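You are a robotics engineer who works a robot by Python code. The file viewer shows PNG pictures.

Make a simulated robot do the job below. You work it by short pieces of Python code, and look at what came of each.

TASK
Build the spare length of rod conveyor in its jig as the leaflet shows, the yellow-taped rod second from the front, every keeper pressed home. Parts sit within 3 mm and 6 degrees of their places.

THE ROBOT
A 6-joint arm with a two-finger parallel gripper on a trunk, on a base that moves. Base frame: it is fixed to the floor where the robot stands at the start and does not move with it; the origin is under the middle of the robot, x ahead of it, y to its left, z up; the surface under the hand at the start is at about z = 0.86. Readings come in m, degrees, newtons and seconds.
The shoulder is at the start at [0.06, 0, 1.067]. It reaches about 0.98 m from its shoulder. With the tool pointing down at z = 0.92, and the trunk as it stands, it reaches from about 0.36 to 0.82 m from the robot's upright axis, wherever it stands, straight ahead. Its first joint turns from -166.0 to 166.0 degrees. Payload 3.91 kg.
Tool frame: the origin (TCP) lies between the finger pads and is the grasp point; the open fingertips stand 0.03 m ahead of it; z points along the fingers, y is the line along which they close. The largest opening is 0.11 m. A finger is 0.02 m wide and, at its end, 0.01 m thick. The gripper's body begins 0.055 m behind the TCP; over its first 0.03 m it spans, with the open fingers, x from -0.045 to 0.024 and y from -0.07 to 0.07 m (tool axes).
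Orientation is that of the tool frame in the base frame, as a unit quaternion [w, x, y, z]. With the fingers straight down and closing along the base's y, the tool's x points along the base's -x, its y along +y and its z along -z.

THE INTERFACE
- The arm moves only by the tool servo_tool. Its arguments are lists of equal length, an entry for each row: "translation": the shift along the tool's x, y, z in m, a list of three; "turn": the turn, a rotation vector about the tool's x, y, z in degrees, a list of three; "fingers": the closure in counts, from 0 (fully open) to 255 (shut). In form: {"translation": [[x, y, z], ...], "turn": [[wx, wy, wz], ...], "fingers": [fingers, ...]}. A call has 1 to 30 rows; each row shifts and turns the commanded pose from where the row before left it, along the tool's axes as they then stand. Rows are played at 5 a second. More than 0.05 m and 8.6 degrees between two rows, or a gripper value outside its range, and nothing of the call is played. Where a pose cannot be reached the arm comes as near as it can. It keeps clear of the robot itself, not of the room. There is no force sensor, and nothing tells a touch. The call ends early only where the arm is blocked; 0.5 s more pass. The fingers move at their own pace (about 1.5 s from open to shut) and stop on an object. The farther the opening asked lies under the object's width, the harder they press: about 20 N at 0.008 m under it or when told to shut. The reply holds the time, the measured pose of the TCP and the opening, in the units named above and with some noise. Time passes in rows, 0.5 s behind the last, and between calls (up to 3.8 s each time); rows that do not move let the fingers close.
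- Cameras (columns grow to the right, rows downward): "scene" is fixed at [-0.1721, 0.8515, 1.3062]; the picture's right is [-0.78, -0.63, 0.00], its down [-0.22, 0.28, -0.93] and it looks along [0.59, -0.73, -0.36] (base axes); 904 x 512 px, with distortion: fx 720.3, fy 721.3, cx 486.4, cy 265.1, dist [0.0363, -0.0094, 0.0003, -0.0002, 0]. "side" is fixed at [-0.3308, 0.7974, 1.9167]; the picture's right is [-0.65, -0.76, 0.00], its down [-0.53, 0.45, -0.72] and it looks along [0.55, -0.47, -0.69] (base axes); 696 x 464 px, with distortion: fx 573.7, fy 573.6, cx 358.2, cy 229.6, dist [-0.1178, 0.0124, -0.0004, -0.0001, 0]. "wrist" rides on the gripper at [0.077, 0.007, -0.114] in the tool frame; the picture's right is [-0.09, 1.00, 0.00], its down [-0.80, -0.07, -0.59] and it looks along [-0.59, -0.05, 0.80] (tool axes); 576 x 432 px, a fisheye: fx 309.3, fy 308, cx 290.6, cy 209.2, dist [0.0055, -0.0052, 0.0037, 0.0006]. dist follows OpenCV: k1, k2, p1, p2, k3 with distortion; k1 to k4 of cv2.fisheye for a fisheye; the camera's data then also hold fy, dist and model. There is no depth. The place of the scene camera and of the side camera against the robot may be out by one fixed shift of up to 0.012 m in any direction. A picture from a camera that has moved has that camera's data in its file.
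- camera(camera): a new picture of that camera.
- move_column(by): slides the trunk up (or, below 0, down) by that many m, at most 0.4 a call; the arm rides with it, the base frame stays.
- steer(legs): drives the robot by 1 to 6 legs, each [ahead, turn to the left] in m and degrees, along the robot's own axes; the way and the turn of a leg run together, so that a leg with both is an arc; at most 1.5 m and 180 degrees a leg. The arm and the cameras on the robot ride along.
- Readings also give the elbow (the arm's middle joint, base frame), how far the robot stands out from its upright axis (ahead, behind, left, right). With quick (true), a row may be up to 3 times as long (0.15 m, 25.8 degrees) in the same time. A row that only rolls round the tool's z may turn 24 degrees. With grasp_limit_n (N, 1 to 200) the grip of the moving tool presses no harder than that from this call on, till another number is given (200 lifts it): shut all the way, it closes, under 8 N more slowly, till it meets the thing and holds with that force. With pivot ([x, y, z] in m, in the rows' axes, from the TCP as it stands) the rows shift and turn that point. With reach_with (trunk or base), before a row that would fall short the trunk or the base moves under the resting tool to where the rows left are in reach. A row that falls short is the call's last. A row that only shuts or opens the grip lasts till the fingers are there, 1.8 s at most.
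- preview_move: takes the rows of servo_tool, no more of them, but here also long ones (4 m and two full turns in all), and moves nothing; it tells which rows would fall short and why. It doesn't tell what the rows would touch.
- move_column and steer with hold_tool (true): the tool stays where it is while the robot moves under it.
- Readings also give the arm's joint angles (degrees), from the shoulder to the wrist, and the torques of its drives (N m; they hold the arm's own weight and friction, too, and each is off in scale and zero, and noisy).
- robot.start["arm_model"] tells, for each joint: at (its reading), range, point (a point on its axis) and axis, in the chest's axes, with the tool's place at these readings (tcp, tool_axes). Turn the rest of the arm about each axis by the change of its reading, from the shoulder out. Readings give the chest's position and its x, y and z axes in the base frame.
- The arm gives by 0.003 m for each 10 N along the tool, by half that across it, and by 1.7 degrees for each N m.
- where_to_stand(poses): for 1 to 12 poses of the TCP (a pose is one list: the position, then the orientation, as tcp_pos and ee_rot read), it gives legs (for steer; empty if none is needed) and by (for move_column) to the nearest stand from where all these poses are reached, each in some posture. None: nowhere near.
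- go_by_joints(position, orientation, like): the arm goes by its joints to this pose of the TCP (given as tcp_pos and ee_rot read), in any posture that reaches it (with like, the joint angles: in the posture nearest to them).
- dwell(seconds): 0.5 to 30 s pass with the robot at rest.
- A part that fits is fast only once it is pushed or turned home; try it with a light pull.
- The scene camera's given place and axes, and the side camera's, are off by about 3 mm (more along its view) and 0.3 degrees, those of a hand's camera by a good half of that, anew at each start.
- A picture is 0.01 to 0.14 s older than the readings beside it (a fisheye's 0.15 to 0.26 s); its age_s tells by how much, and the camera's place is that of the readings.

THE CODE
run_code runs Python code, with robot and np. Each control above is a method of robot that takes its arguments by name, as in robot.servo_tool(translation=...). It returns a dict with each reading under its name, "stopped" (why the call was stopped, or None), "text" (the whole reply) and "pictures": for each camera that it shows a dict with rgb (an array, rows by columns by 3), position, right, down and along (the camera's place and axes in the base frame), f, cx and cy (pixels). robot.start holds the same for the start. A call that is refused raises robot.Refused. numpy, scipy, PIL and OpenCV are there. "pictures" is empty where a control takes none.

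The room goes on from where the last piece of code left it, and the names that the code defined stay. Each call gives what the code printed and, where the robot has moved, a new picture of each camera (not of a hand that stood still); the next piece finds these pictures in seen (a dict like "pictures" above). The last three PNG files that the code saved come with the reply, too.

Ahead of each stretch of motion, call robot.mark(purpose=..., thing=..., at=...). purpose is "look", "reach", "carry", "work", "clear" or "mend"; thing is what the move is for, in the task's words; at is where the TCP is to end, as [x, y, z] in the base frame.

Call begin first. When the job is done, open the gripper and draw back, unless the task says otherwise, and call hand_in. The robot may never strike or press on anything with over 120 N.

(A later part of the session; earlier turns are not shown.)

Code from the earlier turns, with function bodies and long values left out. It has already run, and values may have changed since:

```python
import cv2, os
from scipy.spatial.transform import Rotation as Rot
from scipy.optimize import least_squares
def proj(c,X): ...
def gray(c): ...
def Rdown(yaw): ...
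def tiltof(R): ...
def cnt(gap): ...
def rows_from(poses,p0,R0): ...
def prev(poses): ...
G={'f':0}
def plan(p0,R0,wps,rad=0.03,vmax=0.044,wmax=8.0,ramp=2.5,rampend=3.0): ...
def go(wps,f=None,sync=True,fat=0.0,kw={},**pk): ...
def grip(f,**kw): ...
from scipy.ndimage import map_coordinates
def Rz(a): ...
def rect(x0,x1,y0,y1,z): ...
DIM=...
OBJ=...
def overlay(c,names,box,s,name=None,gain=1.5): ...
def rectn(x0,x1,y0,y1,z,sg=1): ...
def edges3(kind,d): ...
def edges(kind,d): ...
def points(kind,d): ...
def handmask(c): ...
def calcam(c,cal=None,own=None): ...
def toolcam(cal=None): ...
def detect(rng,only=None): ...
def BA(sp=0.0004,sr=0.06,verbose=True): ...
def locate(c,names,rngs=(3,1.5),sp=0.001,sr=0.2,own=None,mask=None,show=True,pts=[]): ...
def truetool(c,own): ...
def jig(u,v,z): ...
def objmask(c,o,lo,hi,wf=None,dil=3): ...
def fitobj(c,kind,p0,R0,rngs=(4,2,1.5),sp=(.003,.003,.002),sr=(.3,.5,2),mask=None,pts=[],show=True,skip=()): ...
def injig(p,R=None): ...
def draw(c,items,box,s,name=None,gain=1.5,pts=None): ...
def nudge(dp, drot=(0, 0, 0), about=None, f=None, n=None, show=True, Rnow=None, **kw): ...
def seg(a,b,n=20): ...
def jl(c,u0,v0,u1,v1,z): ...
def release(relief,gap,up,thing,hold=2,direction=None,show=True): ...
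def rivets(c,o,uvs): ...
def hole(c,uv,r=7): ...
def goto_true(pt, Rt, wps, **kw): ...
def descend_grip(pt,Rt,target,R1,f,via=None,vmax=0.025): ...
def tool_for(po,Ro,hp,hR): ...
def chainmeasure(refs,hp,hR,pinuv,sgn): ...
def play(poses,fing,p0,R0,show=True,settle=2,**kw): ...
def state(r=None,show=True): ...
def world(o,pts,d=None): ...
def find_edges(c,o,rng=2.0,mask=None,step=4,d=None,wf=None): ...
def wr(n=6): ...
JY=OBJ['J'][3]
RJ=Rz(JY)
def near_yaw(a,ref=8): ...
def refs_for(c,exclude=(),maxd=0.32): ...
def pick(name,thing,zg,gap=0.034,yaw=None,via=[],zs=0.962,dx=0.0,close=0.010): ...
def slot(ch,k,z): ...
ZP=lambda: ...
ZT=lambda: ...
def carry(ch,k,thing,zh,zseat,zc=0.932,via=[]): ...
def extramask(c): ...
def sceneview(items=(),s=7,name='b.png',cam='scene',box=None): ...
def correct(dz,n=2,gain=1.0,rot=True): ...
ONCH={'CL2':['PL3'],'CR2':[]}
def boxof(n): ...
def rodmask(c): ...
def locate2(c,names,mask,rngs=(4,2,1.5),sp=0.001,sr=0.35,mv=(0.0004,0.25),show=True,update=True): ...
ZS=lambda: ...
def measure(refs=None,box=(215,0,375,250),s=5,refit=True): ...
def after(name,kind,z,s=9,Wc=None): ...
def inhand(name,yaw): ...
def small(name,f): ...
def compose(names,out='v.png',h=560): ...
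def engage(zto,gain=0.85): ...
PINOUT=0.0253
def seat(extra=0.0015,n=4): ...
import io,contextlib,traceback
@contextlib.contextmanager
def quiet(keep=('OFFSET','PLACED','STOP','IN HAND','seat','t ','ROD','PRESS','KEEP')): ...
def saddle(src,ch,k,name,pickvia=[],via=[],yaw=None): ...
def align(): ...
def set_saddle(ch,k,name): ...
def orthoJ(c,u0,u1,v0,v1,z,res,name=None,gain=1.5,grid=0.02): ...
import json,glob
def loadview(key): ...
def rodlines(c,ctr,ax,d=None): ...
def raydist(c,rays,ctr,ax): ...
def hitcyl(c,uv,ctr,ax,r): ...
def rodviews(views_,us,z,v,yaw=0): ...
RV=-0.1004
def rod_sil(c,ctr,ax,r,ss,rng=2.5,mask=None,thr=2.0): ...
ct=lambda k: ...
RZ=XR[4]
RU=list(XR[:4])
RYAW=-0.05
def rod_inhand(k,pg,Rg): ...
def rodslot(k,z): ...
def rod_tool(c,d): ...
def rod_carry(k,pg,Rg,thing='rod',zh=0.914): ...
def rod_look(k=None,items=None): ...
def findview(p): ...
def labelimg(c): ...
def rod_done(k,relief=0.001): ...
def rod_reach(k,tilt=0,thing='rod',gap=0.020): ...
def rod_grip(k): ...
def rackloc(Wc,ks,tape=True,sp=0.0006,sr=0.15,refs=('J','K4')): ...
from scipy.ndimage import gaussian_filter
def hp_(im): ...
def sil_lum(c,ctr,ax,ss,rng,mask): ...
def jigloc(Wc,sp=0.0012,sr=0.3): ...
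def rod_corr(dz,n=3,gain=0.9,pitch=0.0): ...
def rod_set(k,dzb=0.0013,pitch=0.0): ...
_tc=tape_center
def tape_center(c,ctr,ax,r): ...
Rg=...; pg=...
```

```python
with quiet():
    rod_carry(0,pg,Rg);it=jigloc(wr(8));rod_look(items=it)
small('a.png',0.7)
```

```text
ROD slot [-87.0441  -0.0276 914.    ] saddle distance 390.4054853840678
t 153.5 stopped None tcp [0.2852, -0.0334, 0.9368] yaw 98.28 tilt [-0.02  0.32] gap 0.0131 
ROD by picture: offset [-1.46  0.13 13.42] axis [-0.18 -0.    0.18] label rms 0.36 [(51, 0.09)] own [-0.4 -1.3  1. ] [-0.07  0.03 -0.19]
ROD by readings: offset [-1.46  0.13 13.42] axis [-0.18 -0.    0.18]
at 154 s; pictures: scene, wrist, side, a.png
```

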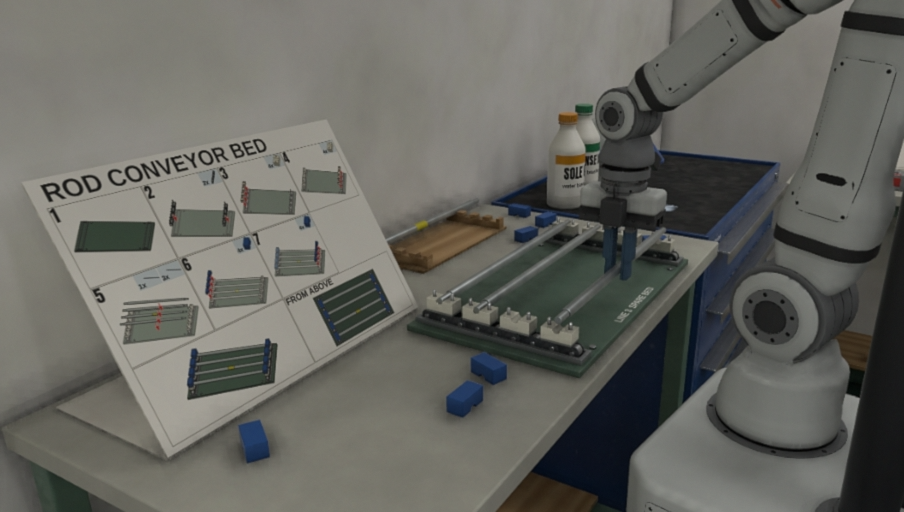

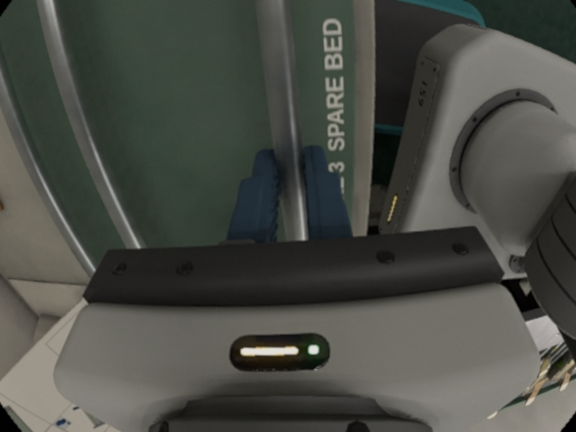

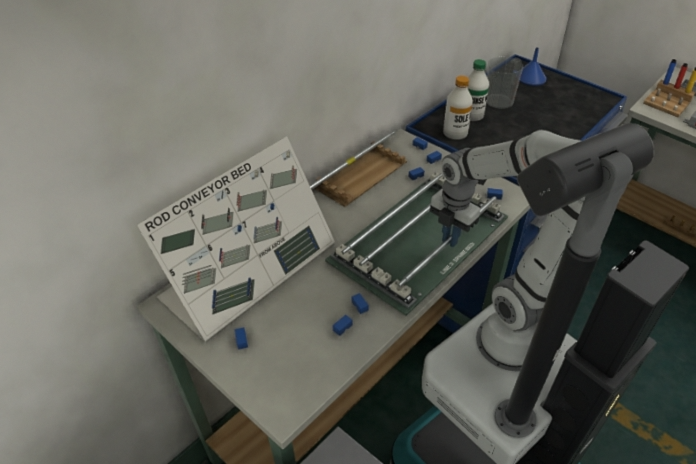

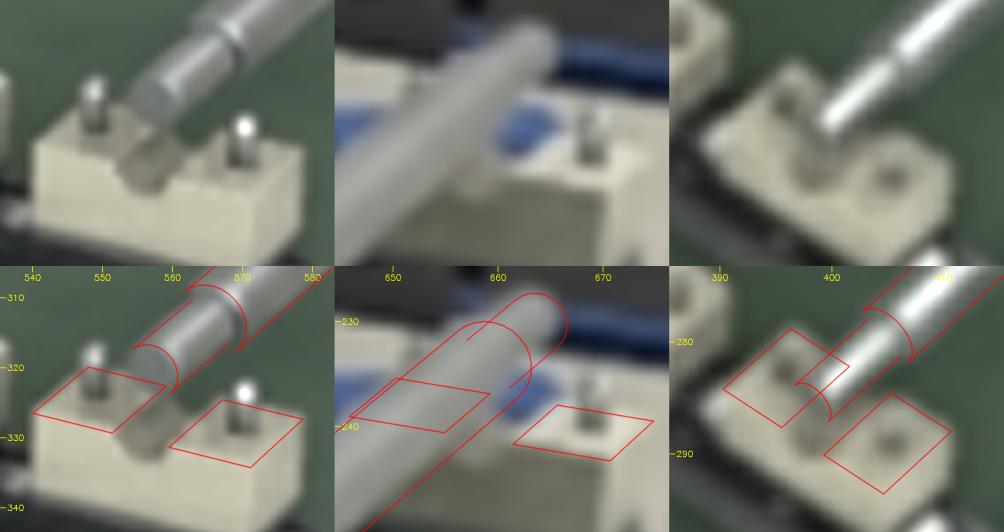

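```python
with quiet(): rod_set(0,dzb=0.0003)
small('a.png',0.7)
```

```text
t 154.8 stopped None tcp [0.2843, -0.0327, 0.9231] yaw 97.70 tilt [-0.02  0.32] gap 0.0132 
ROD by picture: offset [-0.74  0.75 -0.63] axis [ 0.34 -0.    0.05] label rms 0.33 [(40, 0.13)] own [ 0.6 -1.1  0.8] [-0.14 -0.25 -0.16]
ROD by readings: offset [0. 0. 0.] axis [0. 0. 0.]
at 155 s; pictures: scene, wrist, side, a.png
```

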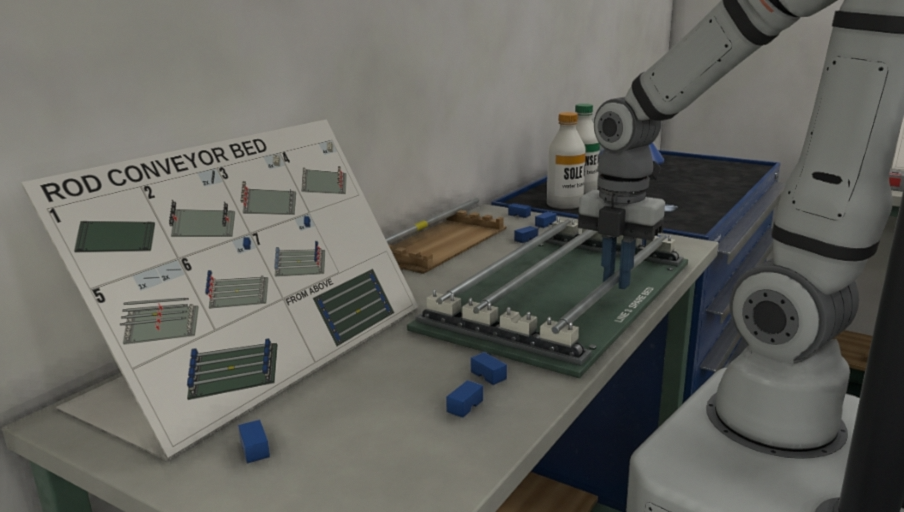

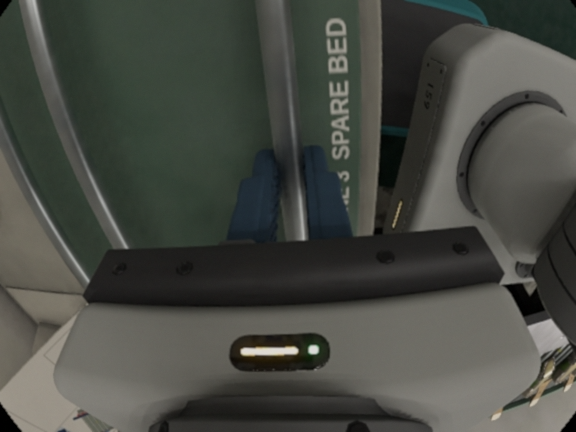

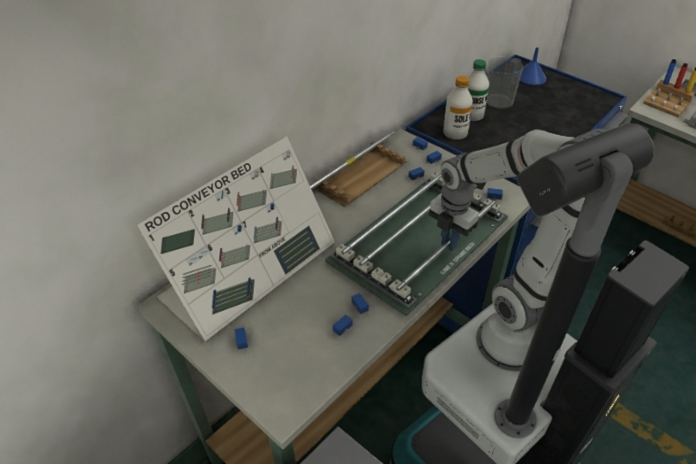

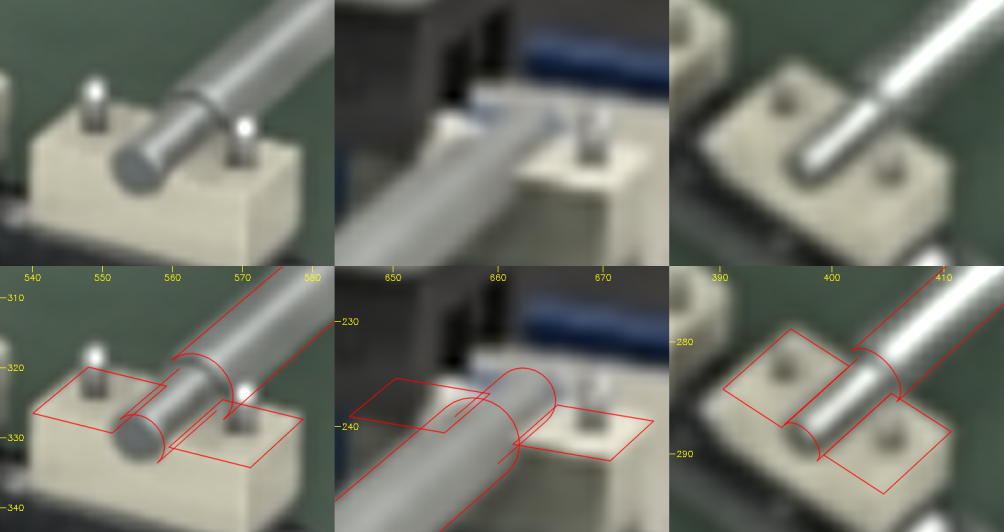

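```python
with quiet(): rod_done(0)
os.remove('a.png')
views={}
for fjs in sorted(glob.glob('pics/*_wrist.json')):
    j=json.load(open(fjs));key=tuple(np.round(j['position'],4));views.setdefault(key,[]).append(fjs)
keys=list(views)
with quiet(()): WV=[calcam(findview(np.array(p))) for p in((0.6329,-0.0883,0.9401),(0.6348,-0.0906,0.9059),(0.6631,-0.0879,0.9328),(0.6658,-0.0828,0.9032),(0.6804,-0.0849,0.9279),(0.6894,-0.0784,0.903))]
vv,zz=np.meshgrid(np.arange(-0.18,0.0,0.0006),np.arange(0.97,0.80,-0.0006))
def wallimg(c,u):
    X=np.stack([np.full_like(vv,u),vv,zz],-1)@RJ.T+[OBJ['J'][1],OBJ['J'][2],0];uv=proj(c,X)
    ok=(uv[...,0]>6)&(uv[...,1]>6)&(uv[...,0]<570)&(uv[...,1]<425)
    m=handmask(c);ok&=map_coordinates(m,[uv[...,1],uv[...,0]],order=0,mode='nearest')==0
    cp=injig(c['position']);zc=cp[2]+(zz-cp[2])*(0.355-cp[0])/(u-cp[0]);ok&=zc>0.897
    im=np.log(map_coordinates(gray(c),[uv[...,1],uv[...,0]],order=1,mode='nearest')+1);w=ok.astype(float)
    sm=lambda s:gaussian_filter(im*w,s)/(gaussian_filter(w,s)+1e-6)
    from scipy.ndimage import binary_erosion
    return (sm(1.5)-sm(7)),binary_erosion(ok,iterations=10)
for u in np.arange(0.36,0.46,0.005):
    I=[wallimg(c,u) for c in WV];cs=[]
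    for i,j in((0,4),(0,5),(1,2),(1,4),(2,5),(0,3),(3,4)):
        ok=I[i][1]&I[j][1]
        cs.append(np.corrcoef(I[i][0][ok],I[j][0][ok])[0,1] if ok.sum()>500 else np.nan)
    print(round(u*1000),np.round(cs,2),round(np.nanmean(cs),2))
```

```text
t 156.8 stopped None tcp [0.287, -0.035, 0.9594] yaw 97.70 tilt [-0.02  0.32] gap 0.0198 
ROD by readings: offset [0. 0. 0.] axis [0. 0. 0.]

360 [ 0.09  0.24 -0.11 -0.14  0.08  0.37  0.11] 0.09
365 [ 0.08  0.21 -0.1  -0.06  0.09  0.31  0.13] 0.1
370 [ 0.08  0.19 -0.05  0.04  0.12  0.22  0.14] 0.1
375 [0.1  0.17 0.02 0.09 0.16 0.14 0.14] 0.12
380 [0.12 0.16 0.07 0.12 0.2  0.07 0.15] 0.13
385 [0.13 0.15 0.07 0.13 0.21 0.02 0.16] 0.12
390 [ 0.14  0.14  0.02  0.1   0.2  -0.    0.16] 0.11
395 [ 0.14  0.13 -0.03  0.05  0.18  0.    0.15] 0.09
400 [ 0.14  0.12 -0.04  0.    0.15  0.02  0.16] 0.08
405 [ 0.13  0.12 -0.05 -0.01  0.12  0.06  0.15] 0.08
410 [ 0.12  0.11 -0.08 -0.    0.1   0.09  0.15] 0.07
415 [ 0.11  0.11 -0.11 -0.01  0.07  0.12  0.14] 0.06
420 [ 0.1   0.1  -0.12 -0.04  0.05  0.15  0.14] 0.05
425 [ 0.09  0.09 -0.1  -0.05  0.04  0.16  0.12] 0.05
430 [ 0.12  0.09 -0.08 -0.05  0.02  0.18  0.12] 0.06
435 [ 0.1   0.09 -0.06 -0.03  0.03  0.18  0.11] 0.06
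440 [ 0.13  0.12 -0.04 -0.02  0.05  0.2   0.14] 0.08
445 [ 0.19  0.13 -0.03 -0.04  0.06  0.2   0.16] 0.09
450 [ 0.21  0.12 -0.01 -0.06  0.07  0.18  0.14] 0.09
455 [ 0.17  0.14 -0.02 -0.14  0.03  0.14  0.1 ] 0.06
460 [ 0.2   0.19 -0.06 -0.13  0.07  0.16  0.1 ] 0.08
at 157 s; pictures: scene, wrist, side
```

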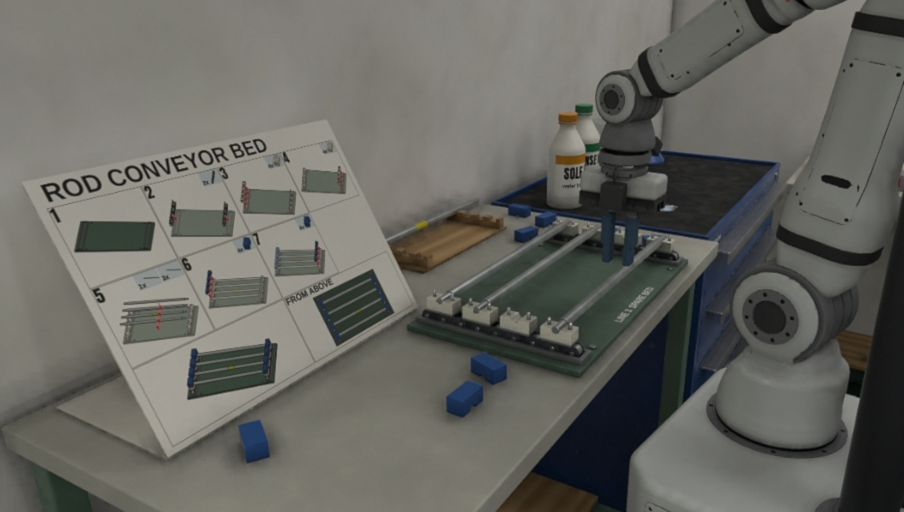

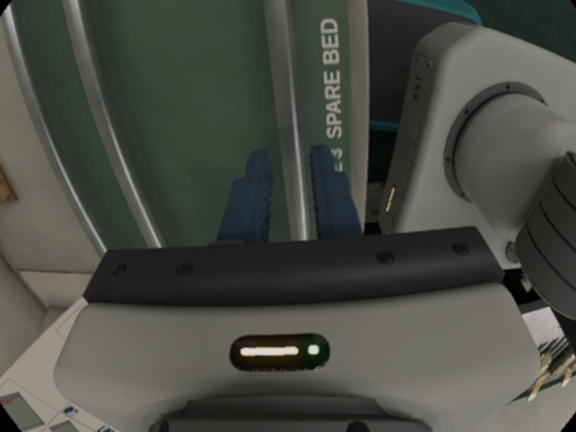

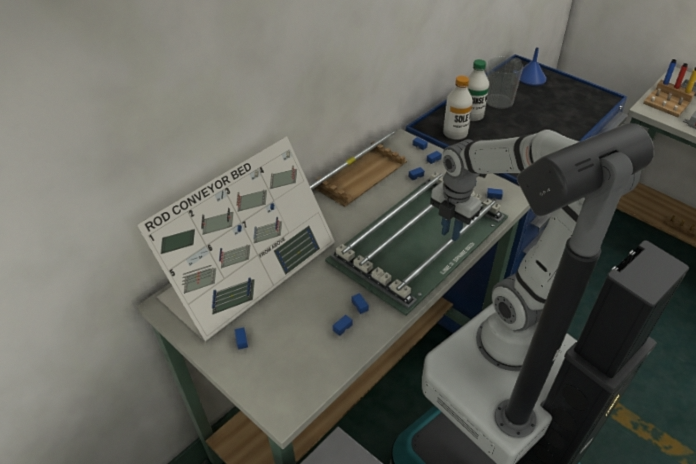

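```python
G['nearonly']=False
R1=Rot.from_rotvec(-RJ[:,1]*np.radians(28)).as_matrix()@Rdown(JY+90+RYAW)
prev([(jig(RU[3],RV,RZ)-R1[:,2]*0.06,R1),(jig(RU[3],RV,RZ)-R1[:,2]*0.022,R1)])
with quiet(): rod_reach(3,tilt=28,thing='yellow-taped rod')
```

```text
every row is in reach
t 159.9 stopped None tcp [0.704, -0.079, 0.9259] yaw 97.98 tilt [26.4   3.58] gap 0.0198 
ROD loc [(3, 39, 0.07)] tape 2 tool in jig [ 319.7 -100.9  925.1] (by jig [320.3 -99.7 926.1] ) yaw 89.97 [26.25  3.44]
ROD hover error in tool axes [0.49 0.52 2.49]
at 160 s; pictures: scene, wrist, side, b.png
```

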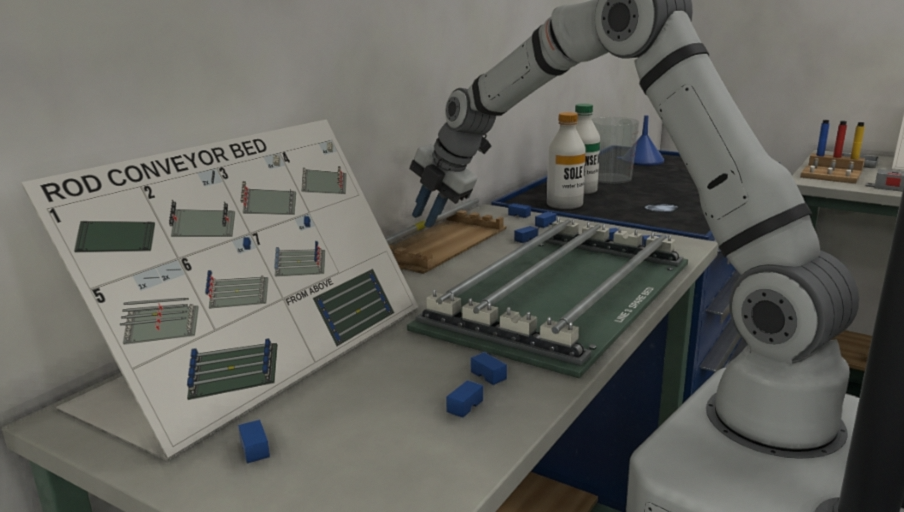

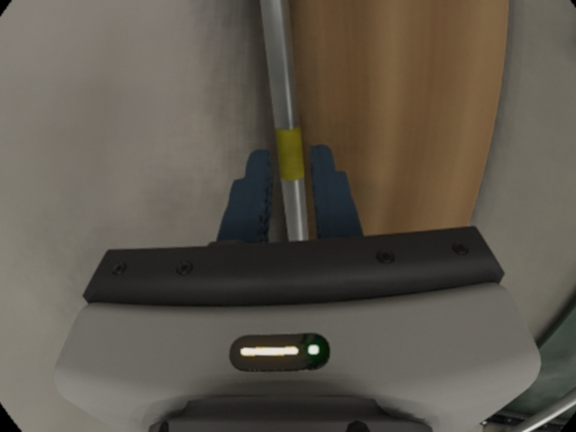

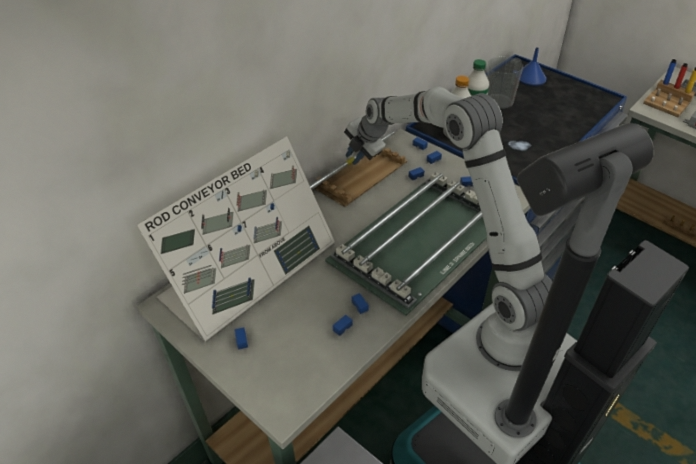

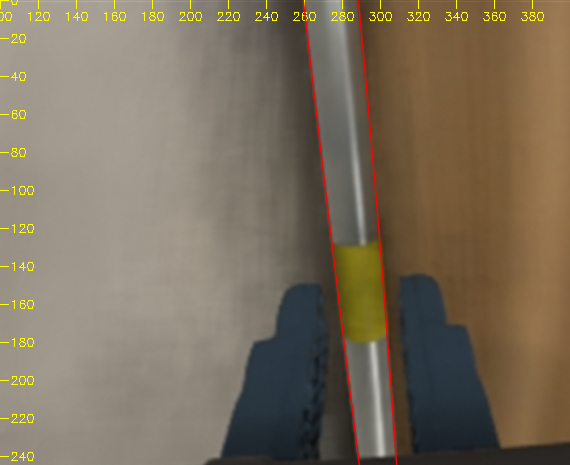

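```python
with quiet():
    G['rt']=G['rt']-G['rR'][:,2]*0.0005
    pg,Rg=rod_grip(3)
    assert 0.011<G['r']['finger_gap']<0.016
    rod_carry(1,pg,Rg,thing='yellow-taped rod');it=jigloc(wr(8));rod_look(items=it)
compose(['a.png','b.png'],h=460)
```

```text
t 162.1 stopped None tcp [0.7142, -0.0755, 0.9032] yaw 98.12 tilt [26.88  4.17] gap 0.013 
ROD loc [(3, 28, 0.11)] tape 2 tool in jig [331.5 -99.4 902.6] (by jig [330.9 -97.8 903.2] ) yaw 90.06 [27.    3.96]
ROD in hand [ 1.0765  0.     24.0787] [-1.      0.      0.0033]
ROD slot [-28.6643  -0.1839 914.    ] saddle distance 390.36016504047177
t 165.8 stopped None tcp [0.3451, -0.0243, 0.9398] yaw 97.70 tilt [-0.09  0.08] gap 0.013 
ROD by picture: offset [ 0.87  1.43 13.11] axis [ 0.26 -0.   -0.33] label rms 0.39 [(18, 0.26), (63, 0.15), (23, 0.2)] own [ 0.4 -1.   0.4] [-0.27  0.33 -0.24]
ROD by readings: offset [ 0.87  1.43 13.11] axis [ 0.26 -0.   -0.33]
at 166 s; pictures: scene, wrist, side, v.png
```

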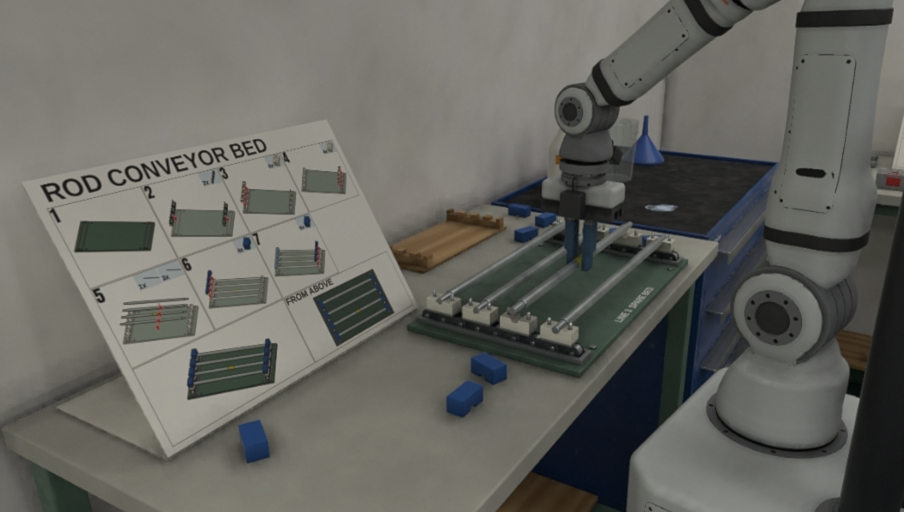

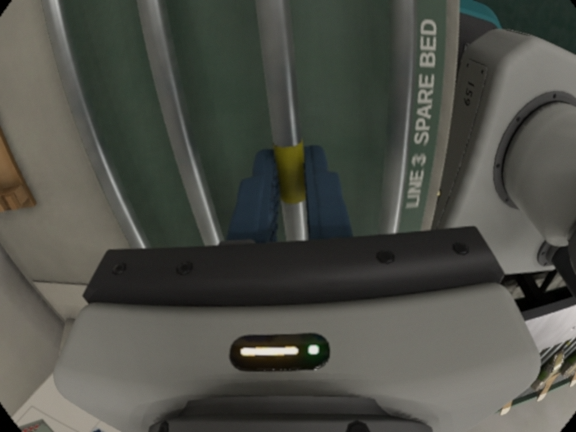

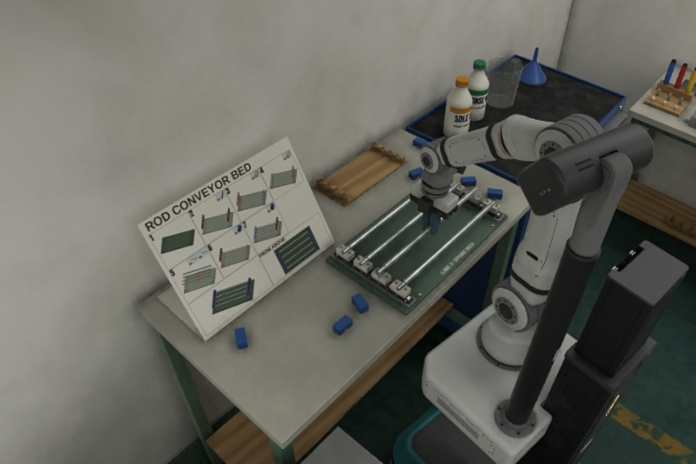

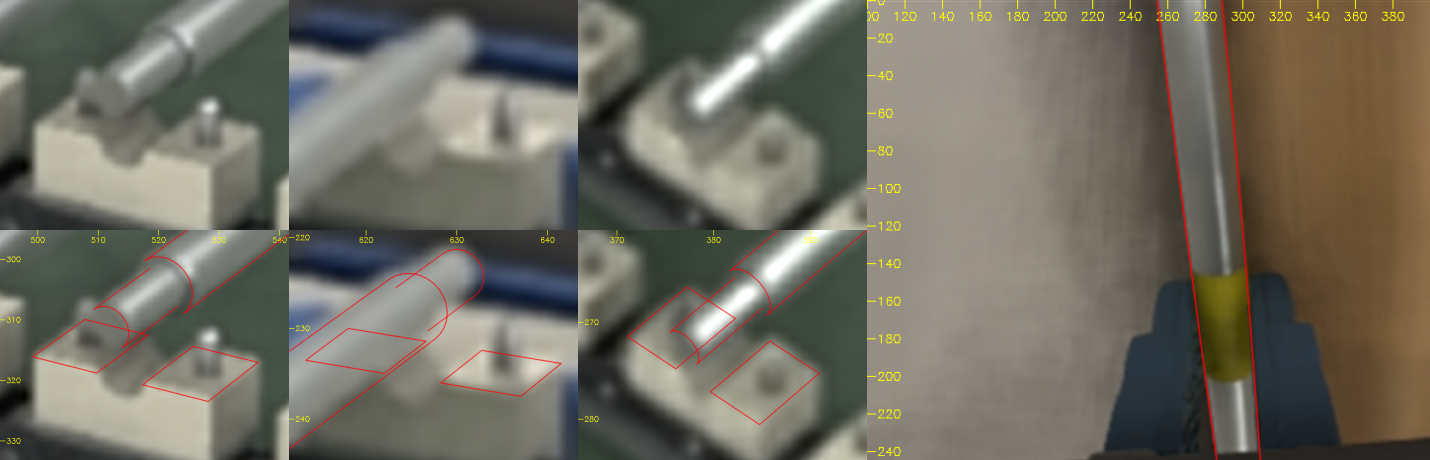

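```python
with quiet(): rod_set(1,dzb=0.0005)
small('a.png',0.7)
```

```text
t 166.9 stopped None tcp [0.3444, -0.0268, 0.933] yaw 97.70 tilt [ 0. -0.] gap 0.013 
ROD by picture: offset [1.09 0.18 6.18] axis [ 0.43 -0.   -0.35] label rms 0.54 [(11, 0.56), (60, 0.13), (17, 0.14)] own [0.8 0.1 0.2] [-0.19  0.14 -0.42]
t 168.3 stopped None tcp [0.3432, -0.0265, 0.9254] yaw 98.19 tilt [0.06 0.25] gap 0.0131 
ROD by picture: offset [-0.37 -0.15 -1.02] axis [ 0.17 -0.   -0.23] label rms 0.63 [(9, 0.49), (55, 0.13), (13, 0.17)] own [ 0.5 -0.5  0.8] [-0.32  0.22 -0.62]
ROD by readings: offset [0. 0. 0.] axis [0. 0. 0.]
at 168 s; pictures: scene, wrist, side, a.png
```

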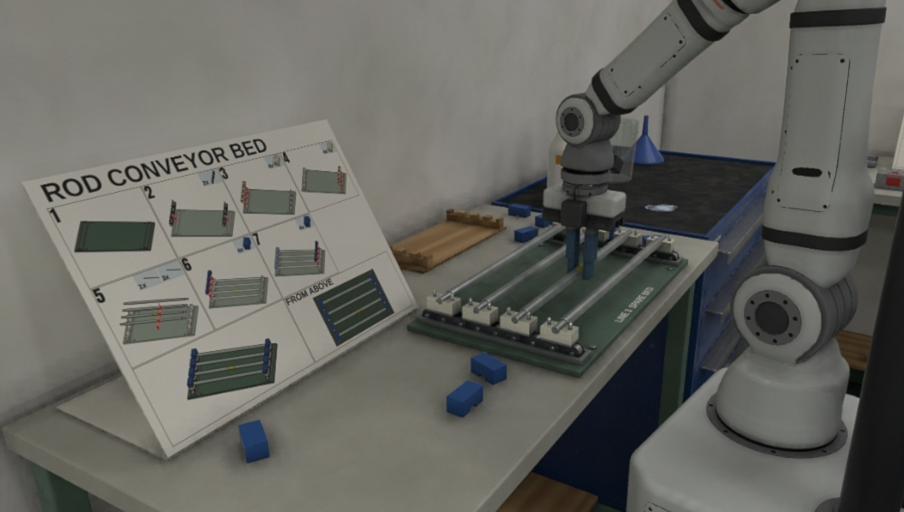

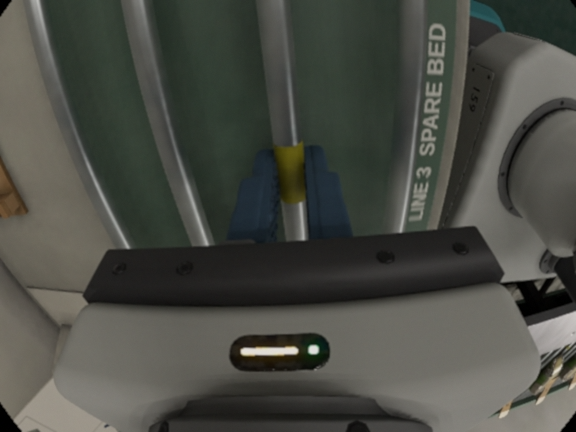

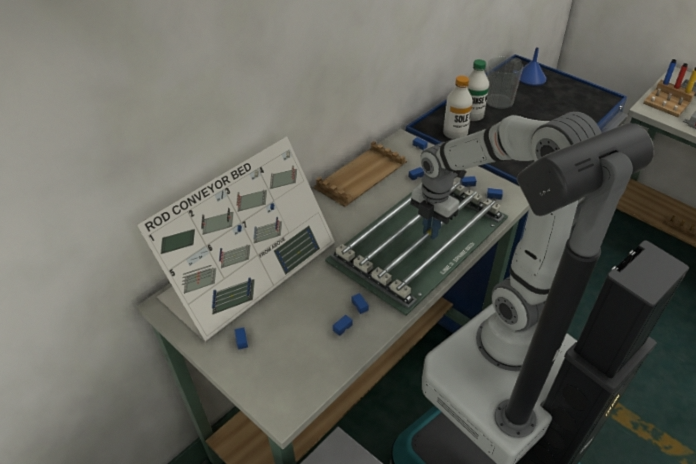

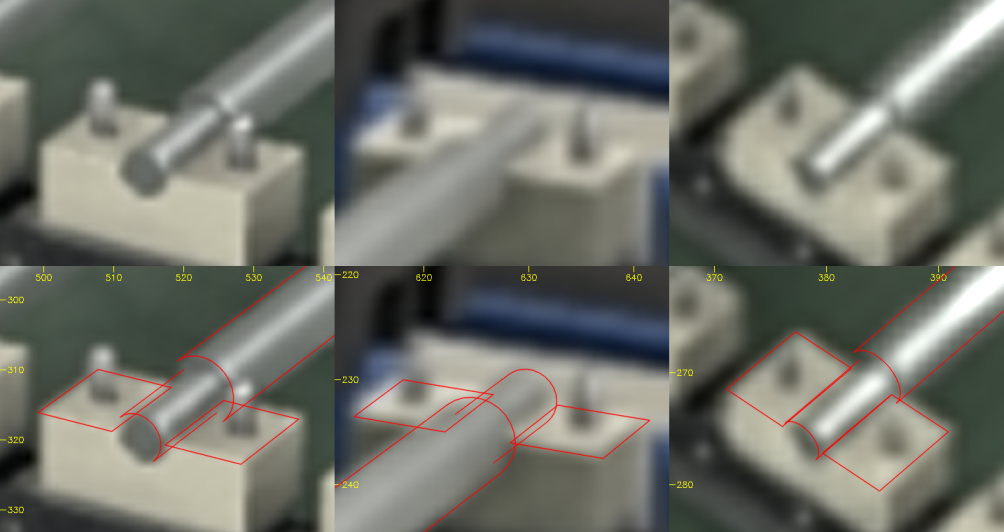

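```python
with quiet():
    rod_done(1);G.pop('true',None)
    pick('K4','keeper',0.8972)
compose(['a.png','c.png'],h=460);print(G['out'][-700:])
```

```text
t 170.5 stopped None tcp [0.3413, -0.0258, 0.9615] yaw 98.19 tilt [0.06 0.25] gap 0.0199 
ROD by readings: offset [0. 0. 0.] axis [0. 0. 0.]
t 174.3 stopped None tcp [0.572, -0.2048, 0.8947] yaw 80.02 tilt [-0.12 -0.4 ] gap 0.0217 
IN HAND [-3.43 -0.13 37.47] [ 0.1163 -0.7029  0.0759]
set [0. 0. 0.] axis [0. 0. 0.]
t 174.3 stopped None tcp [0.572, -0.2048, 0.8947] yaw 80.02 tilt [-0.12 -0.4 ] gap 0.0217 
  q [20.6, 31.9, 0.0, 90.6, -0.5, 57.5, -100.4] tau [-0.12, -16.08, -0.11, -10.95, 0.02, 0.23, -0.58]
  rows 15 err mm [ 2.89 -3.61 -2.5 ] deg [-0.4   0.12 -0.08]
located {'J': (52, 0.1), 'K5': (29, 0.18), 'K6': (62, 0.24), 'PR3': (38, 0.17), 'PR2': (14, 0.12)} 
  own [-0.73  0.68  0.23] [-0.38 -0.12 -0.14] sd [0.22 0.35 0.1 ] tool [ 0.5709 -0.2055  0.8945] yaw 79.88 tilt [-0.01 -0.75]
  moved {'PR3': [-1.01, 0.11, -0.24], 'PR2': [-0.96, 0.32, 0.01]}
fit K n 27 med 0.08 pts [] d [-0.27 -0.13 -0.43] [-0.01  0.03  0.08]
IN HAND [-3.43 -0.13 37.47] [ 0.1163 -0.7029  0.0759]
at 174 s; pictures: scene, wrist, side, v.png
```

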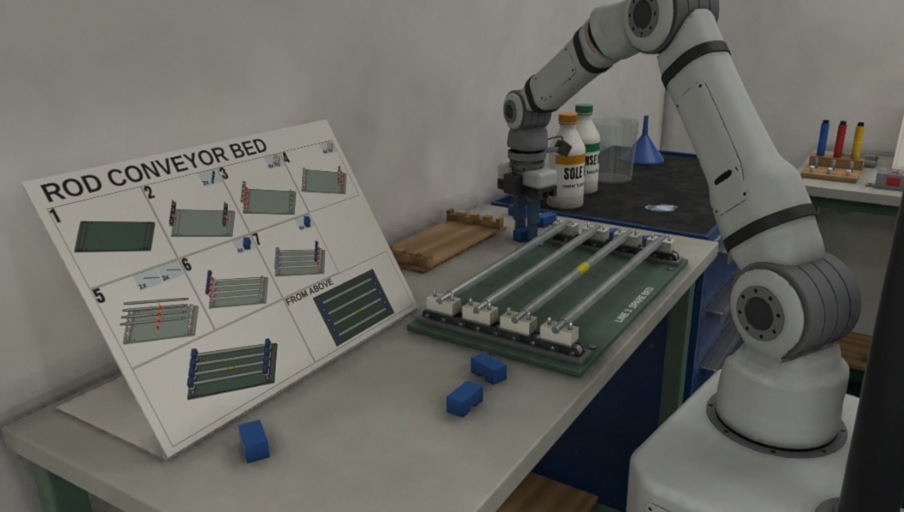

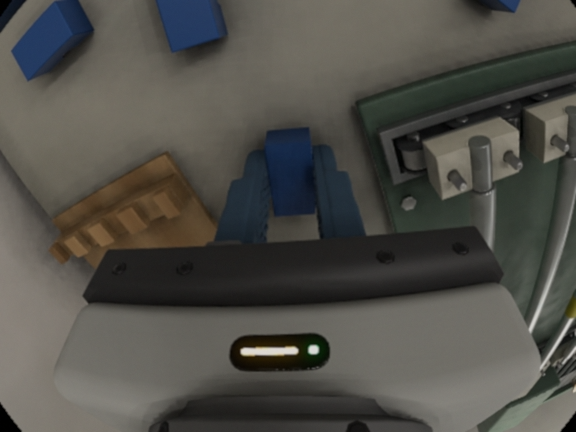

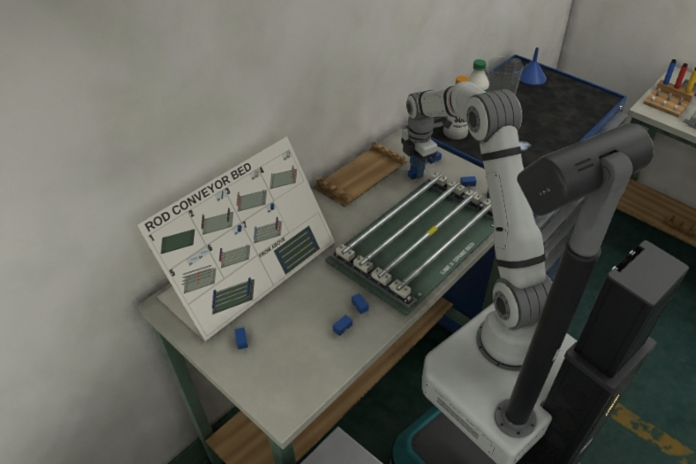

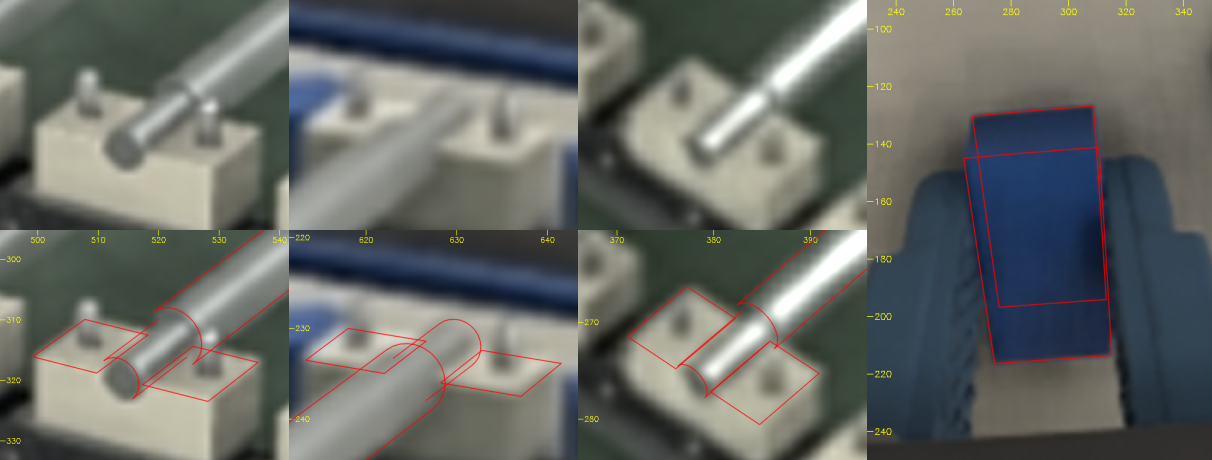

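```python
with quiet(): carry('CL2',3,'keeper',ZT()+0.0045,DIM['zt']+ZS()+0.015)
print(G['out'][-900:])
sceneview([('K',G['po'],G['Ro'])],s=7);compose(['a.png','b.png'],h=800)
```

```text
t 177.8 stopped None tcp [0.4282, 0.1825, 0.959] yaw 8.26 tilt [-0.73  0.52] gap 0.0217 
OFFSET from slot (z over plate) mm [-1.44  3.36 33.26] rot [1.03 0.15 0.36] in hand [-3.56 -0.03 37.95]
t 177.8 stopped None tcp [0.4282, 0.1825, 0.959] yaw 8.26 tilt [-0.73  0.52] gap 0.0217 
  q [-24.5, 9.9, 0.0, 113.2, 0.9, 57.4, 15.7] tau [0.14, -10.04, 0.03, -10.61, -0.03, 0.24, -0.62]
  rows 17 err mm [-1.5   1.99  3.99] deg [0.74 0.05 0.36]
located {'J': (28, 0.12), 'PL3': (11, 0.14), 'PL2': (30, 0.09)} 
  own [-0.18 -0.2   0.04] [0.27 0.1  0.  ] sd [0.75 0.74 0.56] tool [0.427  0.1822 0.9589] yaw 8.24 tilt [-0.86  0.8 ]
  moved {'PL3': [0.47, 0.62, -0.11], 'PL2': [-0.6, 0.71, 0.05]}
fit K n 27 med 0.14 pts [] d [ 0.13  0.1  -0.48] [-0.    0.11  0.03]
OFFSET from slot (z over plate) mm [-1.44  3.36 33.26] rot [1.03 0.15 0.36] in hand [-3.56 -0.03 37.95]
at 178 s; pictures: scene, wrist, side, v.png
```

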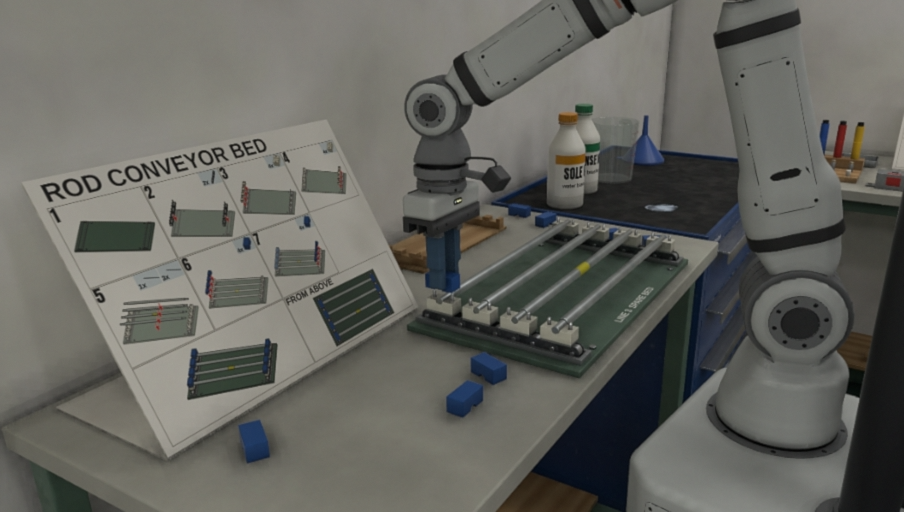

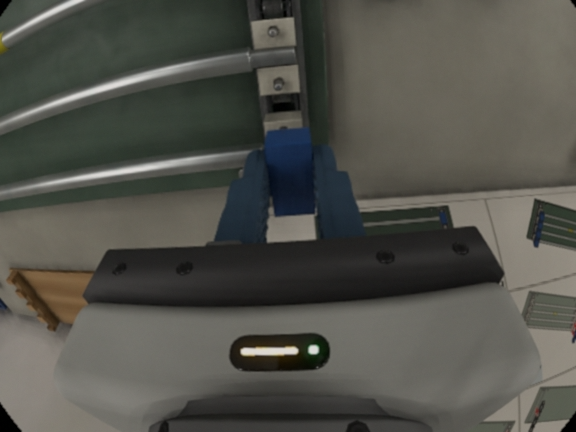

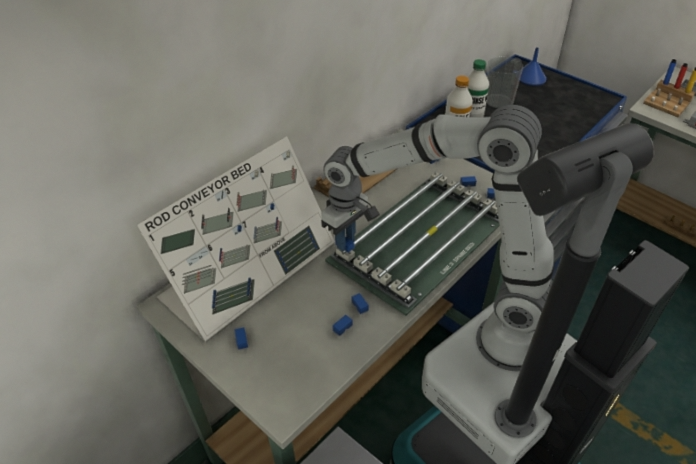

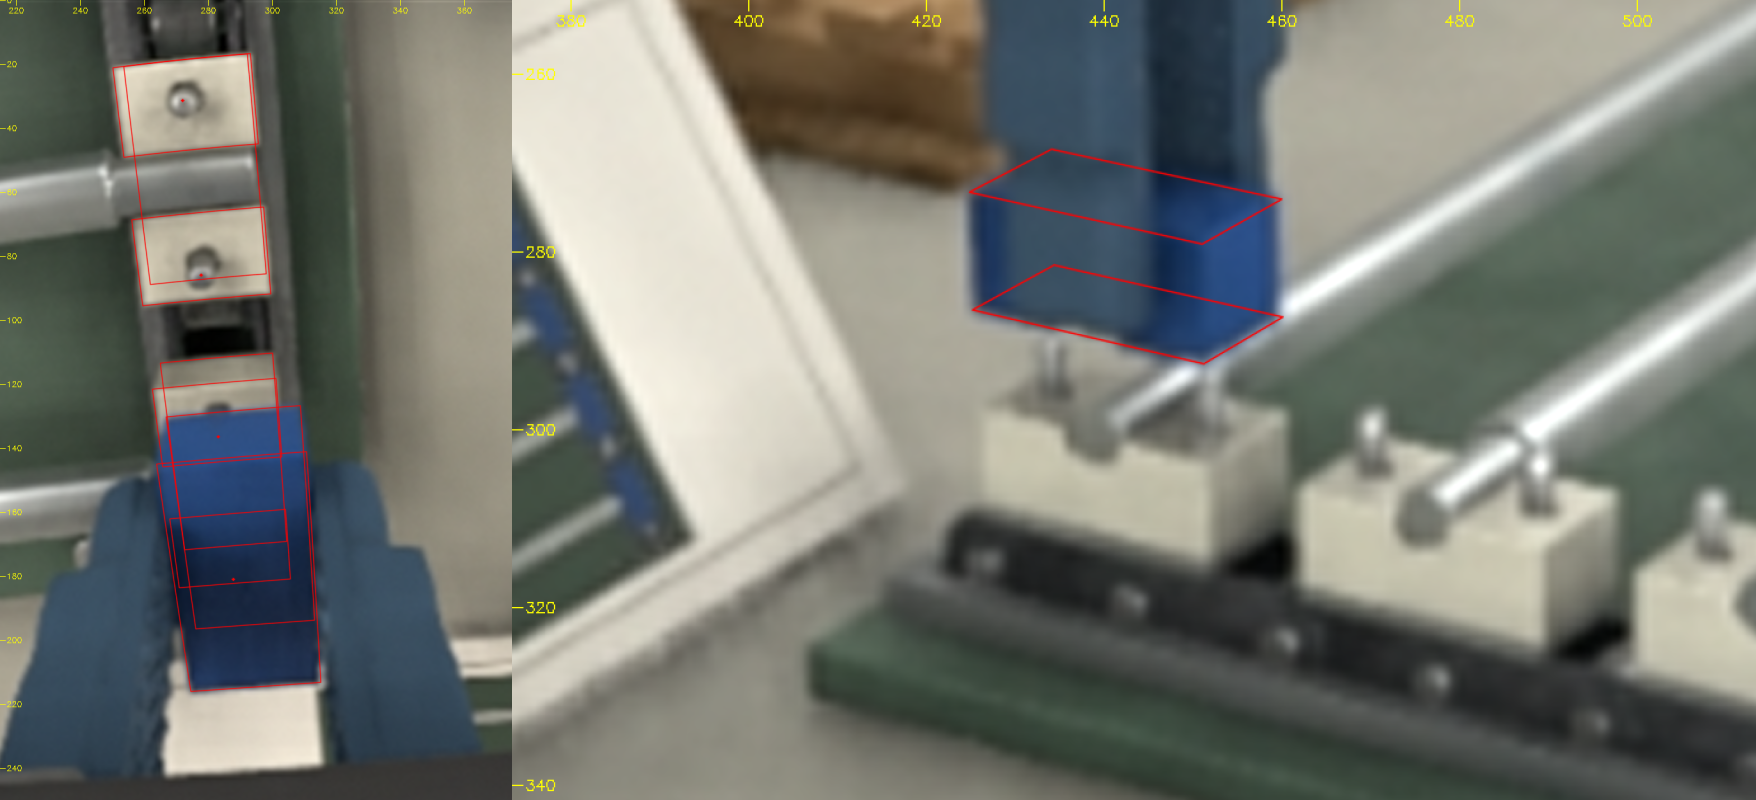

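```python
def pin_obs(c,ch,mask):
    out=[];g=gray(c);o=OBJ[ch];t=np.linspace(0,2*np.pi,24,endpoint=False);circ=np.stack([np.cos(t),np.sin(t),0*t],1);UP=4
    for i in range(8):
        k=i//2;sn='P'+ch[1]+str(k)
        if 'Q'+ch[1]+str(k) in OBJ: continue
        X=points('C',DIM)[i];tip=world(o,X);u=proj(c,tip)
        if not(8<u[1]<225 and 20<u[0]<556): continue
        hc=world(OBJ[sn],[(i%2-0.5)*DIM['pitch'],0,DIM['sH']]);zs=hc[2]
        pts=np.vstack([proj(c,hc+circ*0.0029),proj(c,np.r_[tip[:2],zs]+circ*0.0025),proj(c,tip+[0,0,-0.0003]+circ*0.0025),proj(c,tip+[0,0,0.0005]+circ*0.0018)])
        hull=cv2.convexHull(pts.astype(np.float32));M=cv2.moments(hull);cp=np.array([M['m10'],M['m01']])/M['m00']
        lo=np.floor(pts.min(0)-3).astype(int);hi=np.ceil(pts.max(0)+3).astype(int)
        if lo[1]<0 or mask[lo[1]:hi[1]+1,lo[0]:hi[0]+1].any(): continue
        w=cv2.warpAffine(g,np.array([[UP,0,-lo[0]*UP],[0,UP,-lo[1]*UP]],float),tuple(int(v) for v in (hi-lo)*UP),flags=cv2.INTER_CUBIC)
        hm=np.zeros(w.shape,np.uint8);cv2.fillConvexPoly(hm,np.round((hull[:,0]-lo)*UP).astype(np.int32),1);big=cv2.dilate(hm,cv2.getStructuringElement(cv2.MORPH_ELLIPSE,(17,17)))
        white=np.percentile(w[(big==0)],60);dark=np.percentile(w[hm>0],25);b=((w<0.45*white+0.55*dark)&(big>0)).astype(np.uint8)
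        ys,xs=np.nonzero(b)
        if len(xs)<50: continue
        h2=cv2.convexHull(np.stack([xs,ys],1).astype(np.float32));M2=cv2.moments(h2);co=np.array([M2['m10'],M2['m01']])/M2['m00']/UP+lo;ratio=M2['m00']/UP**2/M['m00']
        if 0.6<ratio<1.25: out.append((X,u+co-cp,i,ratio))
    return out
_l2=locate2
def locate3(c,names,mask,ch,mv=(0.0004,0.15),sp=0.001,sr=0.35):
    keep={n:list(OBJ[n]) for n in OBJ}
    with contextlib.redirect_stdout(io.StringIO()): own=_l2(c,names,mask,mv=(0.0002,0.1))
    EE={kind:np.array([(a,b) for a,b,n in edges3(kind,DIM)]) for kind in 'KSCJ'}
    q=calcam(c,own=own);base=mask|rodmask(q);es={}
    tops={n:objmask(q,OBJ[n],*boxof(n)) for n in ONCH[ch]}
    for n in names:
        if OBJ[n][0]=='C' or (n[0] in 'PQ' and n not in tops): continue
        m=base.copy()
        for n2,t in tops.items():
            if n2!=n and (n not in tops or OBJ[n2][4]>OBJ[n][4]+0.005): m|=t
        if n=='J': m|=objmask(q,OBJ[ch],*boxof(ch))
        e=find_edges(q,OBJ[n],1.5,m)
        if len(e): E=EE[OBJ[n][0]][e[:,0].astype(int)];es[n]=(e,E[:,0]+(E[:,1]-E[:,0])*e[:,1:2])
    mov=[ch]+[n for n in es if n in tops];OBJ[ch]=keep[ch]
    x=np.r_[own,np.zeros(3*len(mov))]
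    def ob(n,x):
        o=list(OBJ[n])
        if n in mov: i=6+3*mov.index(n);o[1]+=x[i];o[2]+=x[i+1];o[3]+=np.degrees(x[i+2])
        return o
    for it in range(2):
        sv=OBJ[ch];OBJ[ch]=ob(ch,x);po=pin_obs(calcam(c,own=x[:6]),ch,mask);OBJ[ch]=sv
        def f(x):
            q=calcam(c,own=x[:6]);oc=ob(ch,x);r=[x[:6]/([sp]*3+[np.radians(sr)]*3),x[6:9]/[mv[0],mv[0],np.radians(mv[1])]]
            for n in mov[1:]:
                o=ob(n,x);s=world(oc,[(2*int(n[2])-3)*DIM['pitch'],0,0]);r.append([(o[1]-s[0])/0.0004,(o[2]-s[1])/0.0004,(o[3]-oc[3])/0.7])
            for n,(e,X) in es.items():
                res=((proj(q,world(ob(n,x),X))-e[:,2:4])*e[:,4:6]).sum(1);r.append(np.sign(res)*np.sqrt(np.log1p((res/0.4)**2))*min(0.8,np.sqrt(30/len(e))))
            f.p=[proj(q,world(oc,X))-u for X,u,i,ra in po]
            for d in f.p: r.append(np.sign(d)*np.sqrt(2*np.log1p((d/[0.3,0.5])**2/2)))
            return np.concatenate(r)
        x=least_squares(f,x,x_scale=0.001).x
    f(x);OBJ.update({n:ob(n,x) for n in mov})
    print('KEEP loc',{n:len(e[0]) for n,e in es.items()},'pins',[(p[2],np.round(d,1).tolist()) for p,d in zip(po,f.p)],'own',np.round(x[:3]*1000,1),np.round(np.degrees(x[3:6]),2),'chain moved',np.round([x[6]*1000,x[7]*1000,np.degrees(x[8])],2))
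    return x[:6]
KS=0.015
def kmeasure(refit=True):
    hp,hR=G['hp'],G['hR'];ch,k=G['slot']
    Wc=wr();c=calcam(Wc);p,R=truetool(Wc,np.zeros(6))
    m=handmask(Wc)|objmask(c,None,(-.0215,-.0115,0),(.0215,.0115,0.0195),wf=lambda X:X@(R@hR).T+p+R@hp,dil=3)
    refs=refs_for(c);own=locate3(Wc,refs,m,ch);c=calcam(Wc,own=own);p,R=truetool(Wc,own);po,Ro=p+R@hp,R@hR
    if refit: po,Ro=fitobj(c,'K',po,Ro,sp=(.001,.0003,.0004),sr=(.2,.4,.3),rngs=(2.5,1.5))
    ps,Rs=slot(ch,k,DIM['zt']+ZS());e=Rs.T@(po-ps);a=np.degrees(Rot.from_matrix(Rs.T@Ro).as_rotvec())
    print('OFFSET mm',np.round(e[:2]*1000,2),'over saddle %.2f'%((e[2]-KS)*1000),'rot',np.round(a,2),'in hand',np.round(R.T@(po-p)*1000,2),'tool z %.4f'%p[2])
    draw(c,[('K',po,Ro)]+[(OBJ[n][0],world(OBJ[n],[0,0,0]),Rz(OBJ[n][3])) for n in refs if n[0] in 'PQ'],(235,0,345,240),4,'a.png',pts=proj(c,world(OBJ[ch],points('C',DIM))),gain=1.7)
    G.update(e=e,a=a,po=po,Ro=Ro,Rs=Rs,true=(p,R),Wc=Wc,own=own);return e,a
measure=kmeasure
def correct(dz,n=2,gain=1.0,rot=True):
    e,a,Rs=G['e'],G['a'],G['Rs'];G.pop('true',None);w=np.where(np.abs(a)>[0.6,0.6,0],[0.7,0.7,1],0)
    nudge(Rs@[-e[0]*gain,-e[1]*gain,dz],Rs@(-a*w) if rot else (0,0,0),about=G['po'],n=n)
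with quiet():
    kmeasure();correct(PINOUT+0.003-G['e'][2],n=2,gain=0.85);kmeasure()
sceneview([('K',G['po'],G['Ro'])],s=6);compose(['a.png','b.png'],h=560)
```

```text
KEEP loc {'J': 29, 'PL3': 13, 'PL2': 30} pins [(5, [-0.3, 0.1])] own [-0.2  0.   0. ] [0.22 0.08 0.  ] chain moved [-0.    0.28  0.03]
OFFSET mm [-1.52  3.06] over saddle 18.39 rot [0.97 0.11 0.31] in hand [-3.51 -0.07 37.83] tool z 0.9589
t 179.0 stopped None tcp [0.4301, 0.18, 0.9563] yaw 8.02 tilt [-0.69 -0.05] gap 0.0217 
KEEP loc {'J': 32, 'PL3': 13, 'PL2': 41} pins [(5, [-0.2, 0.1])] own [-0.2  0.5 -0.4] [ 0.3   0.09 -0.2 ] chain moved [ 0.03 -0.02  0.  ]
OFFSET mm [0.07 0.39] over saddle 15.15 rot [ 0.46  0.12 -0.09] in hand [-3.54 -0.07 37.87] tool z 0.9557
at 179 s; pictures: scene, wrist, side, v.png
```

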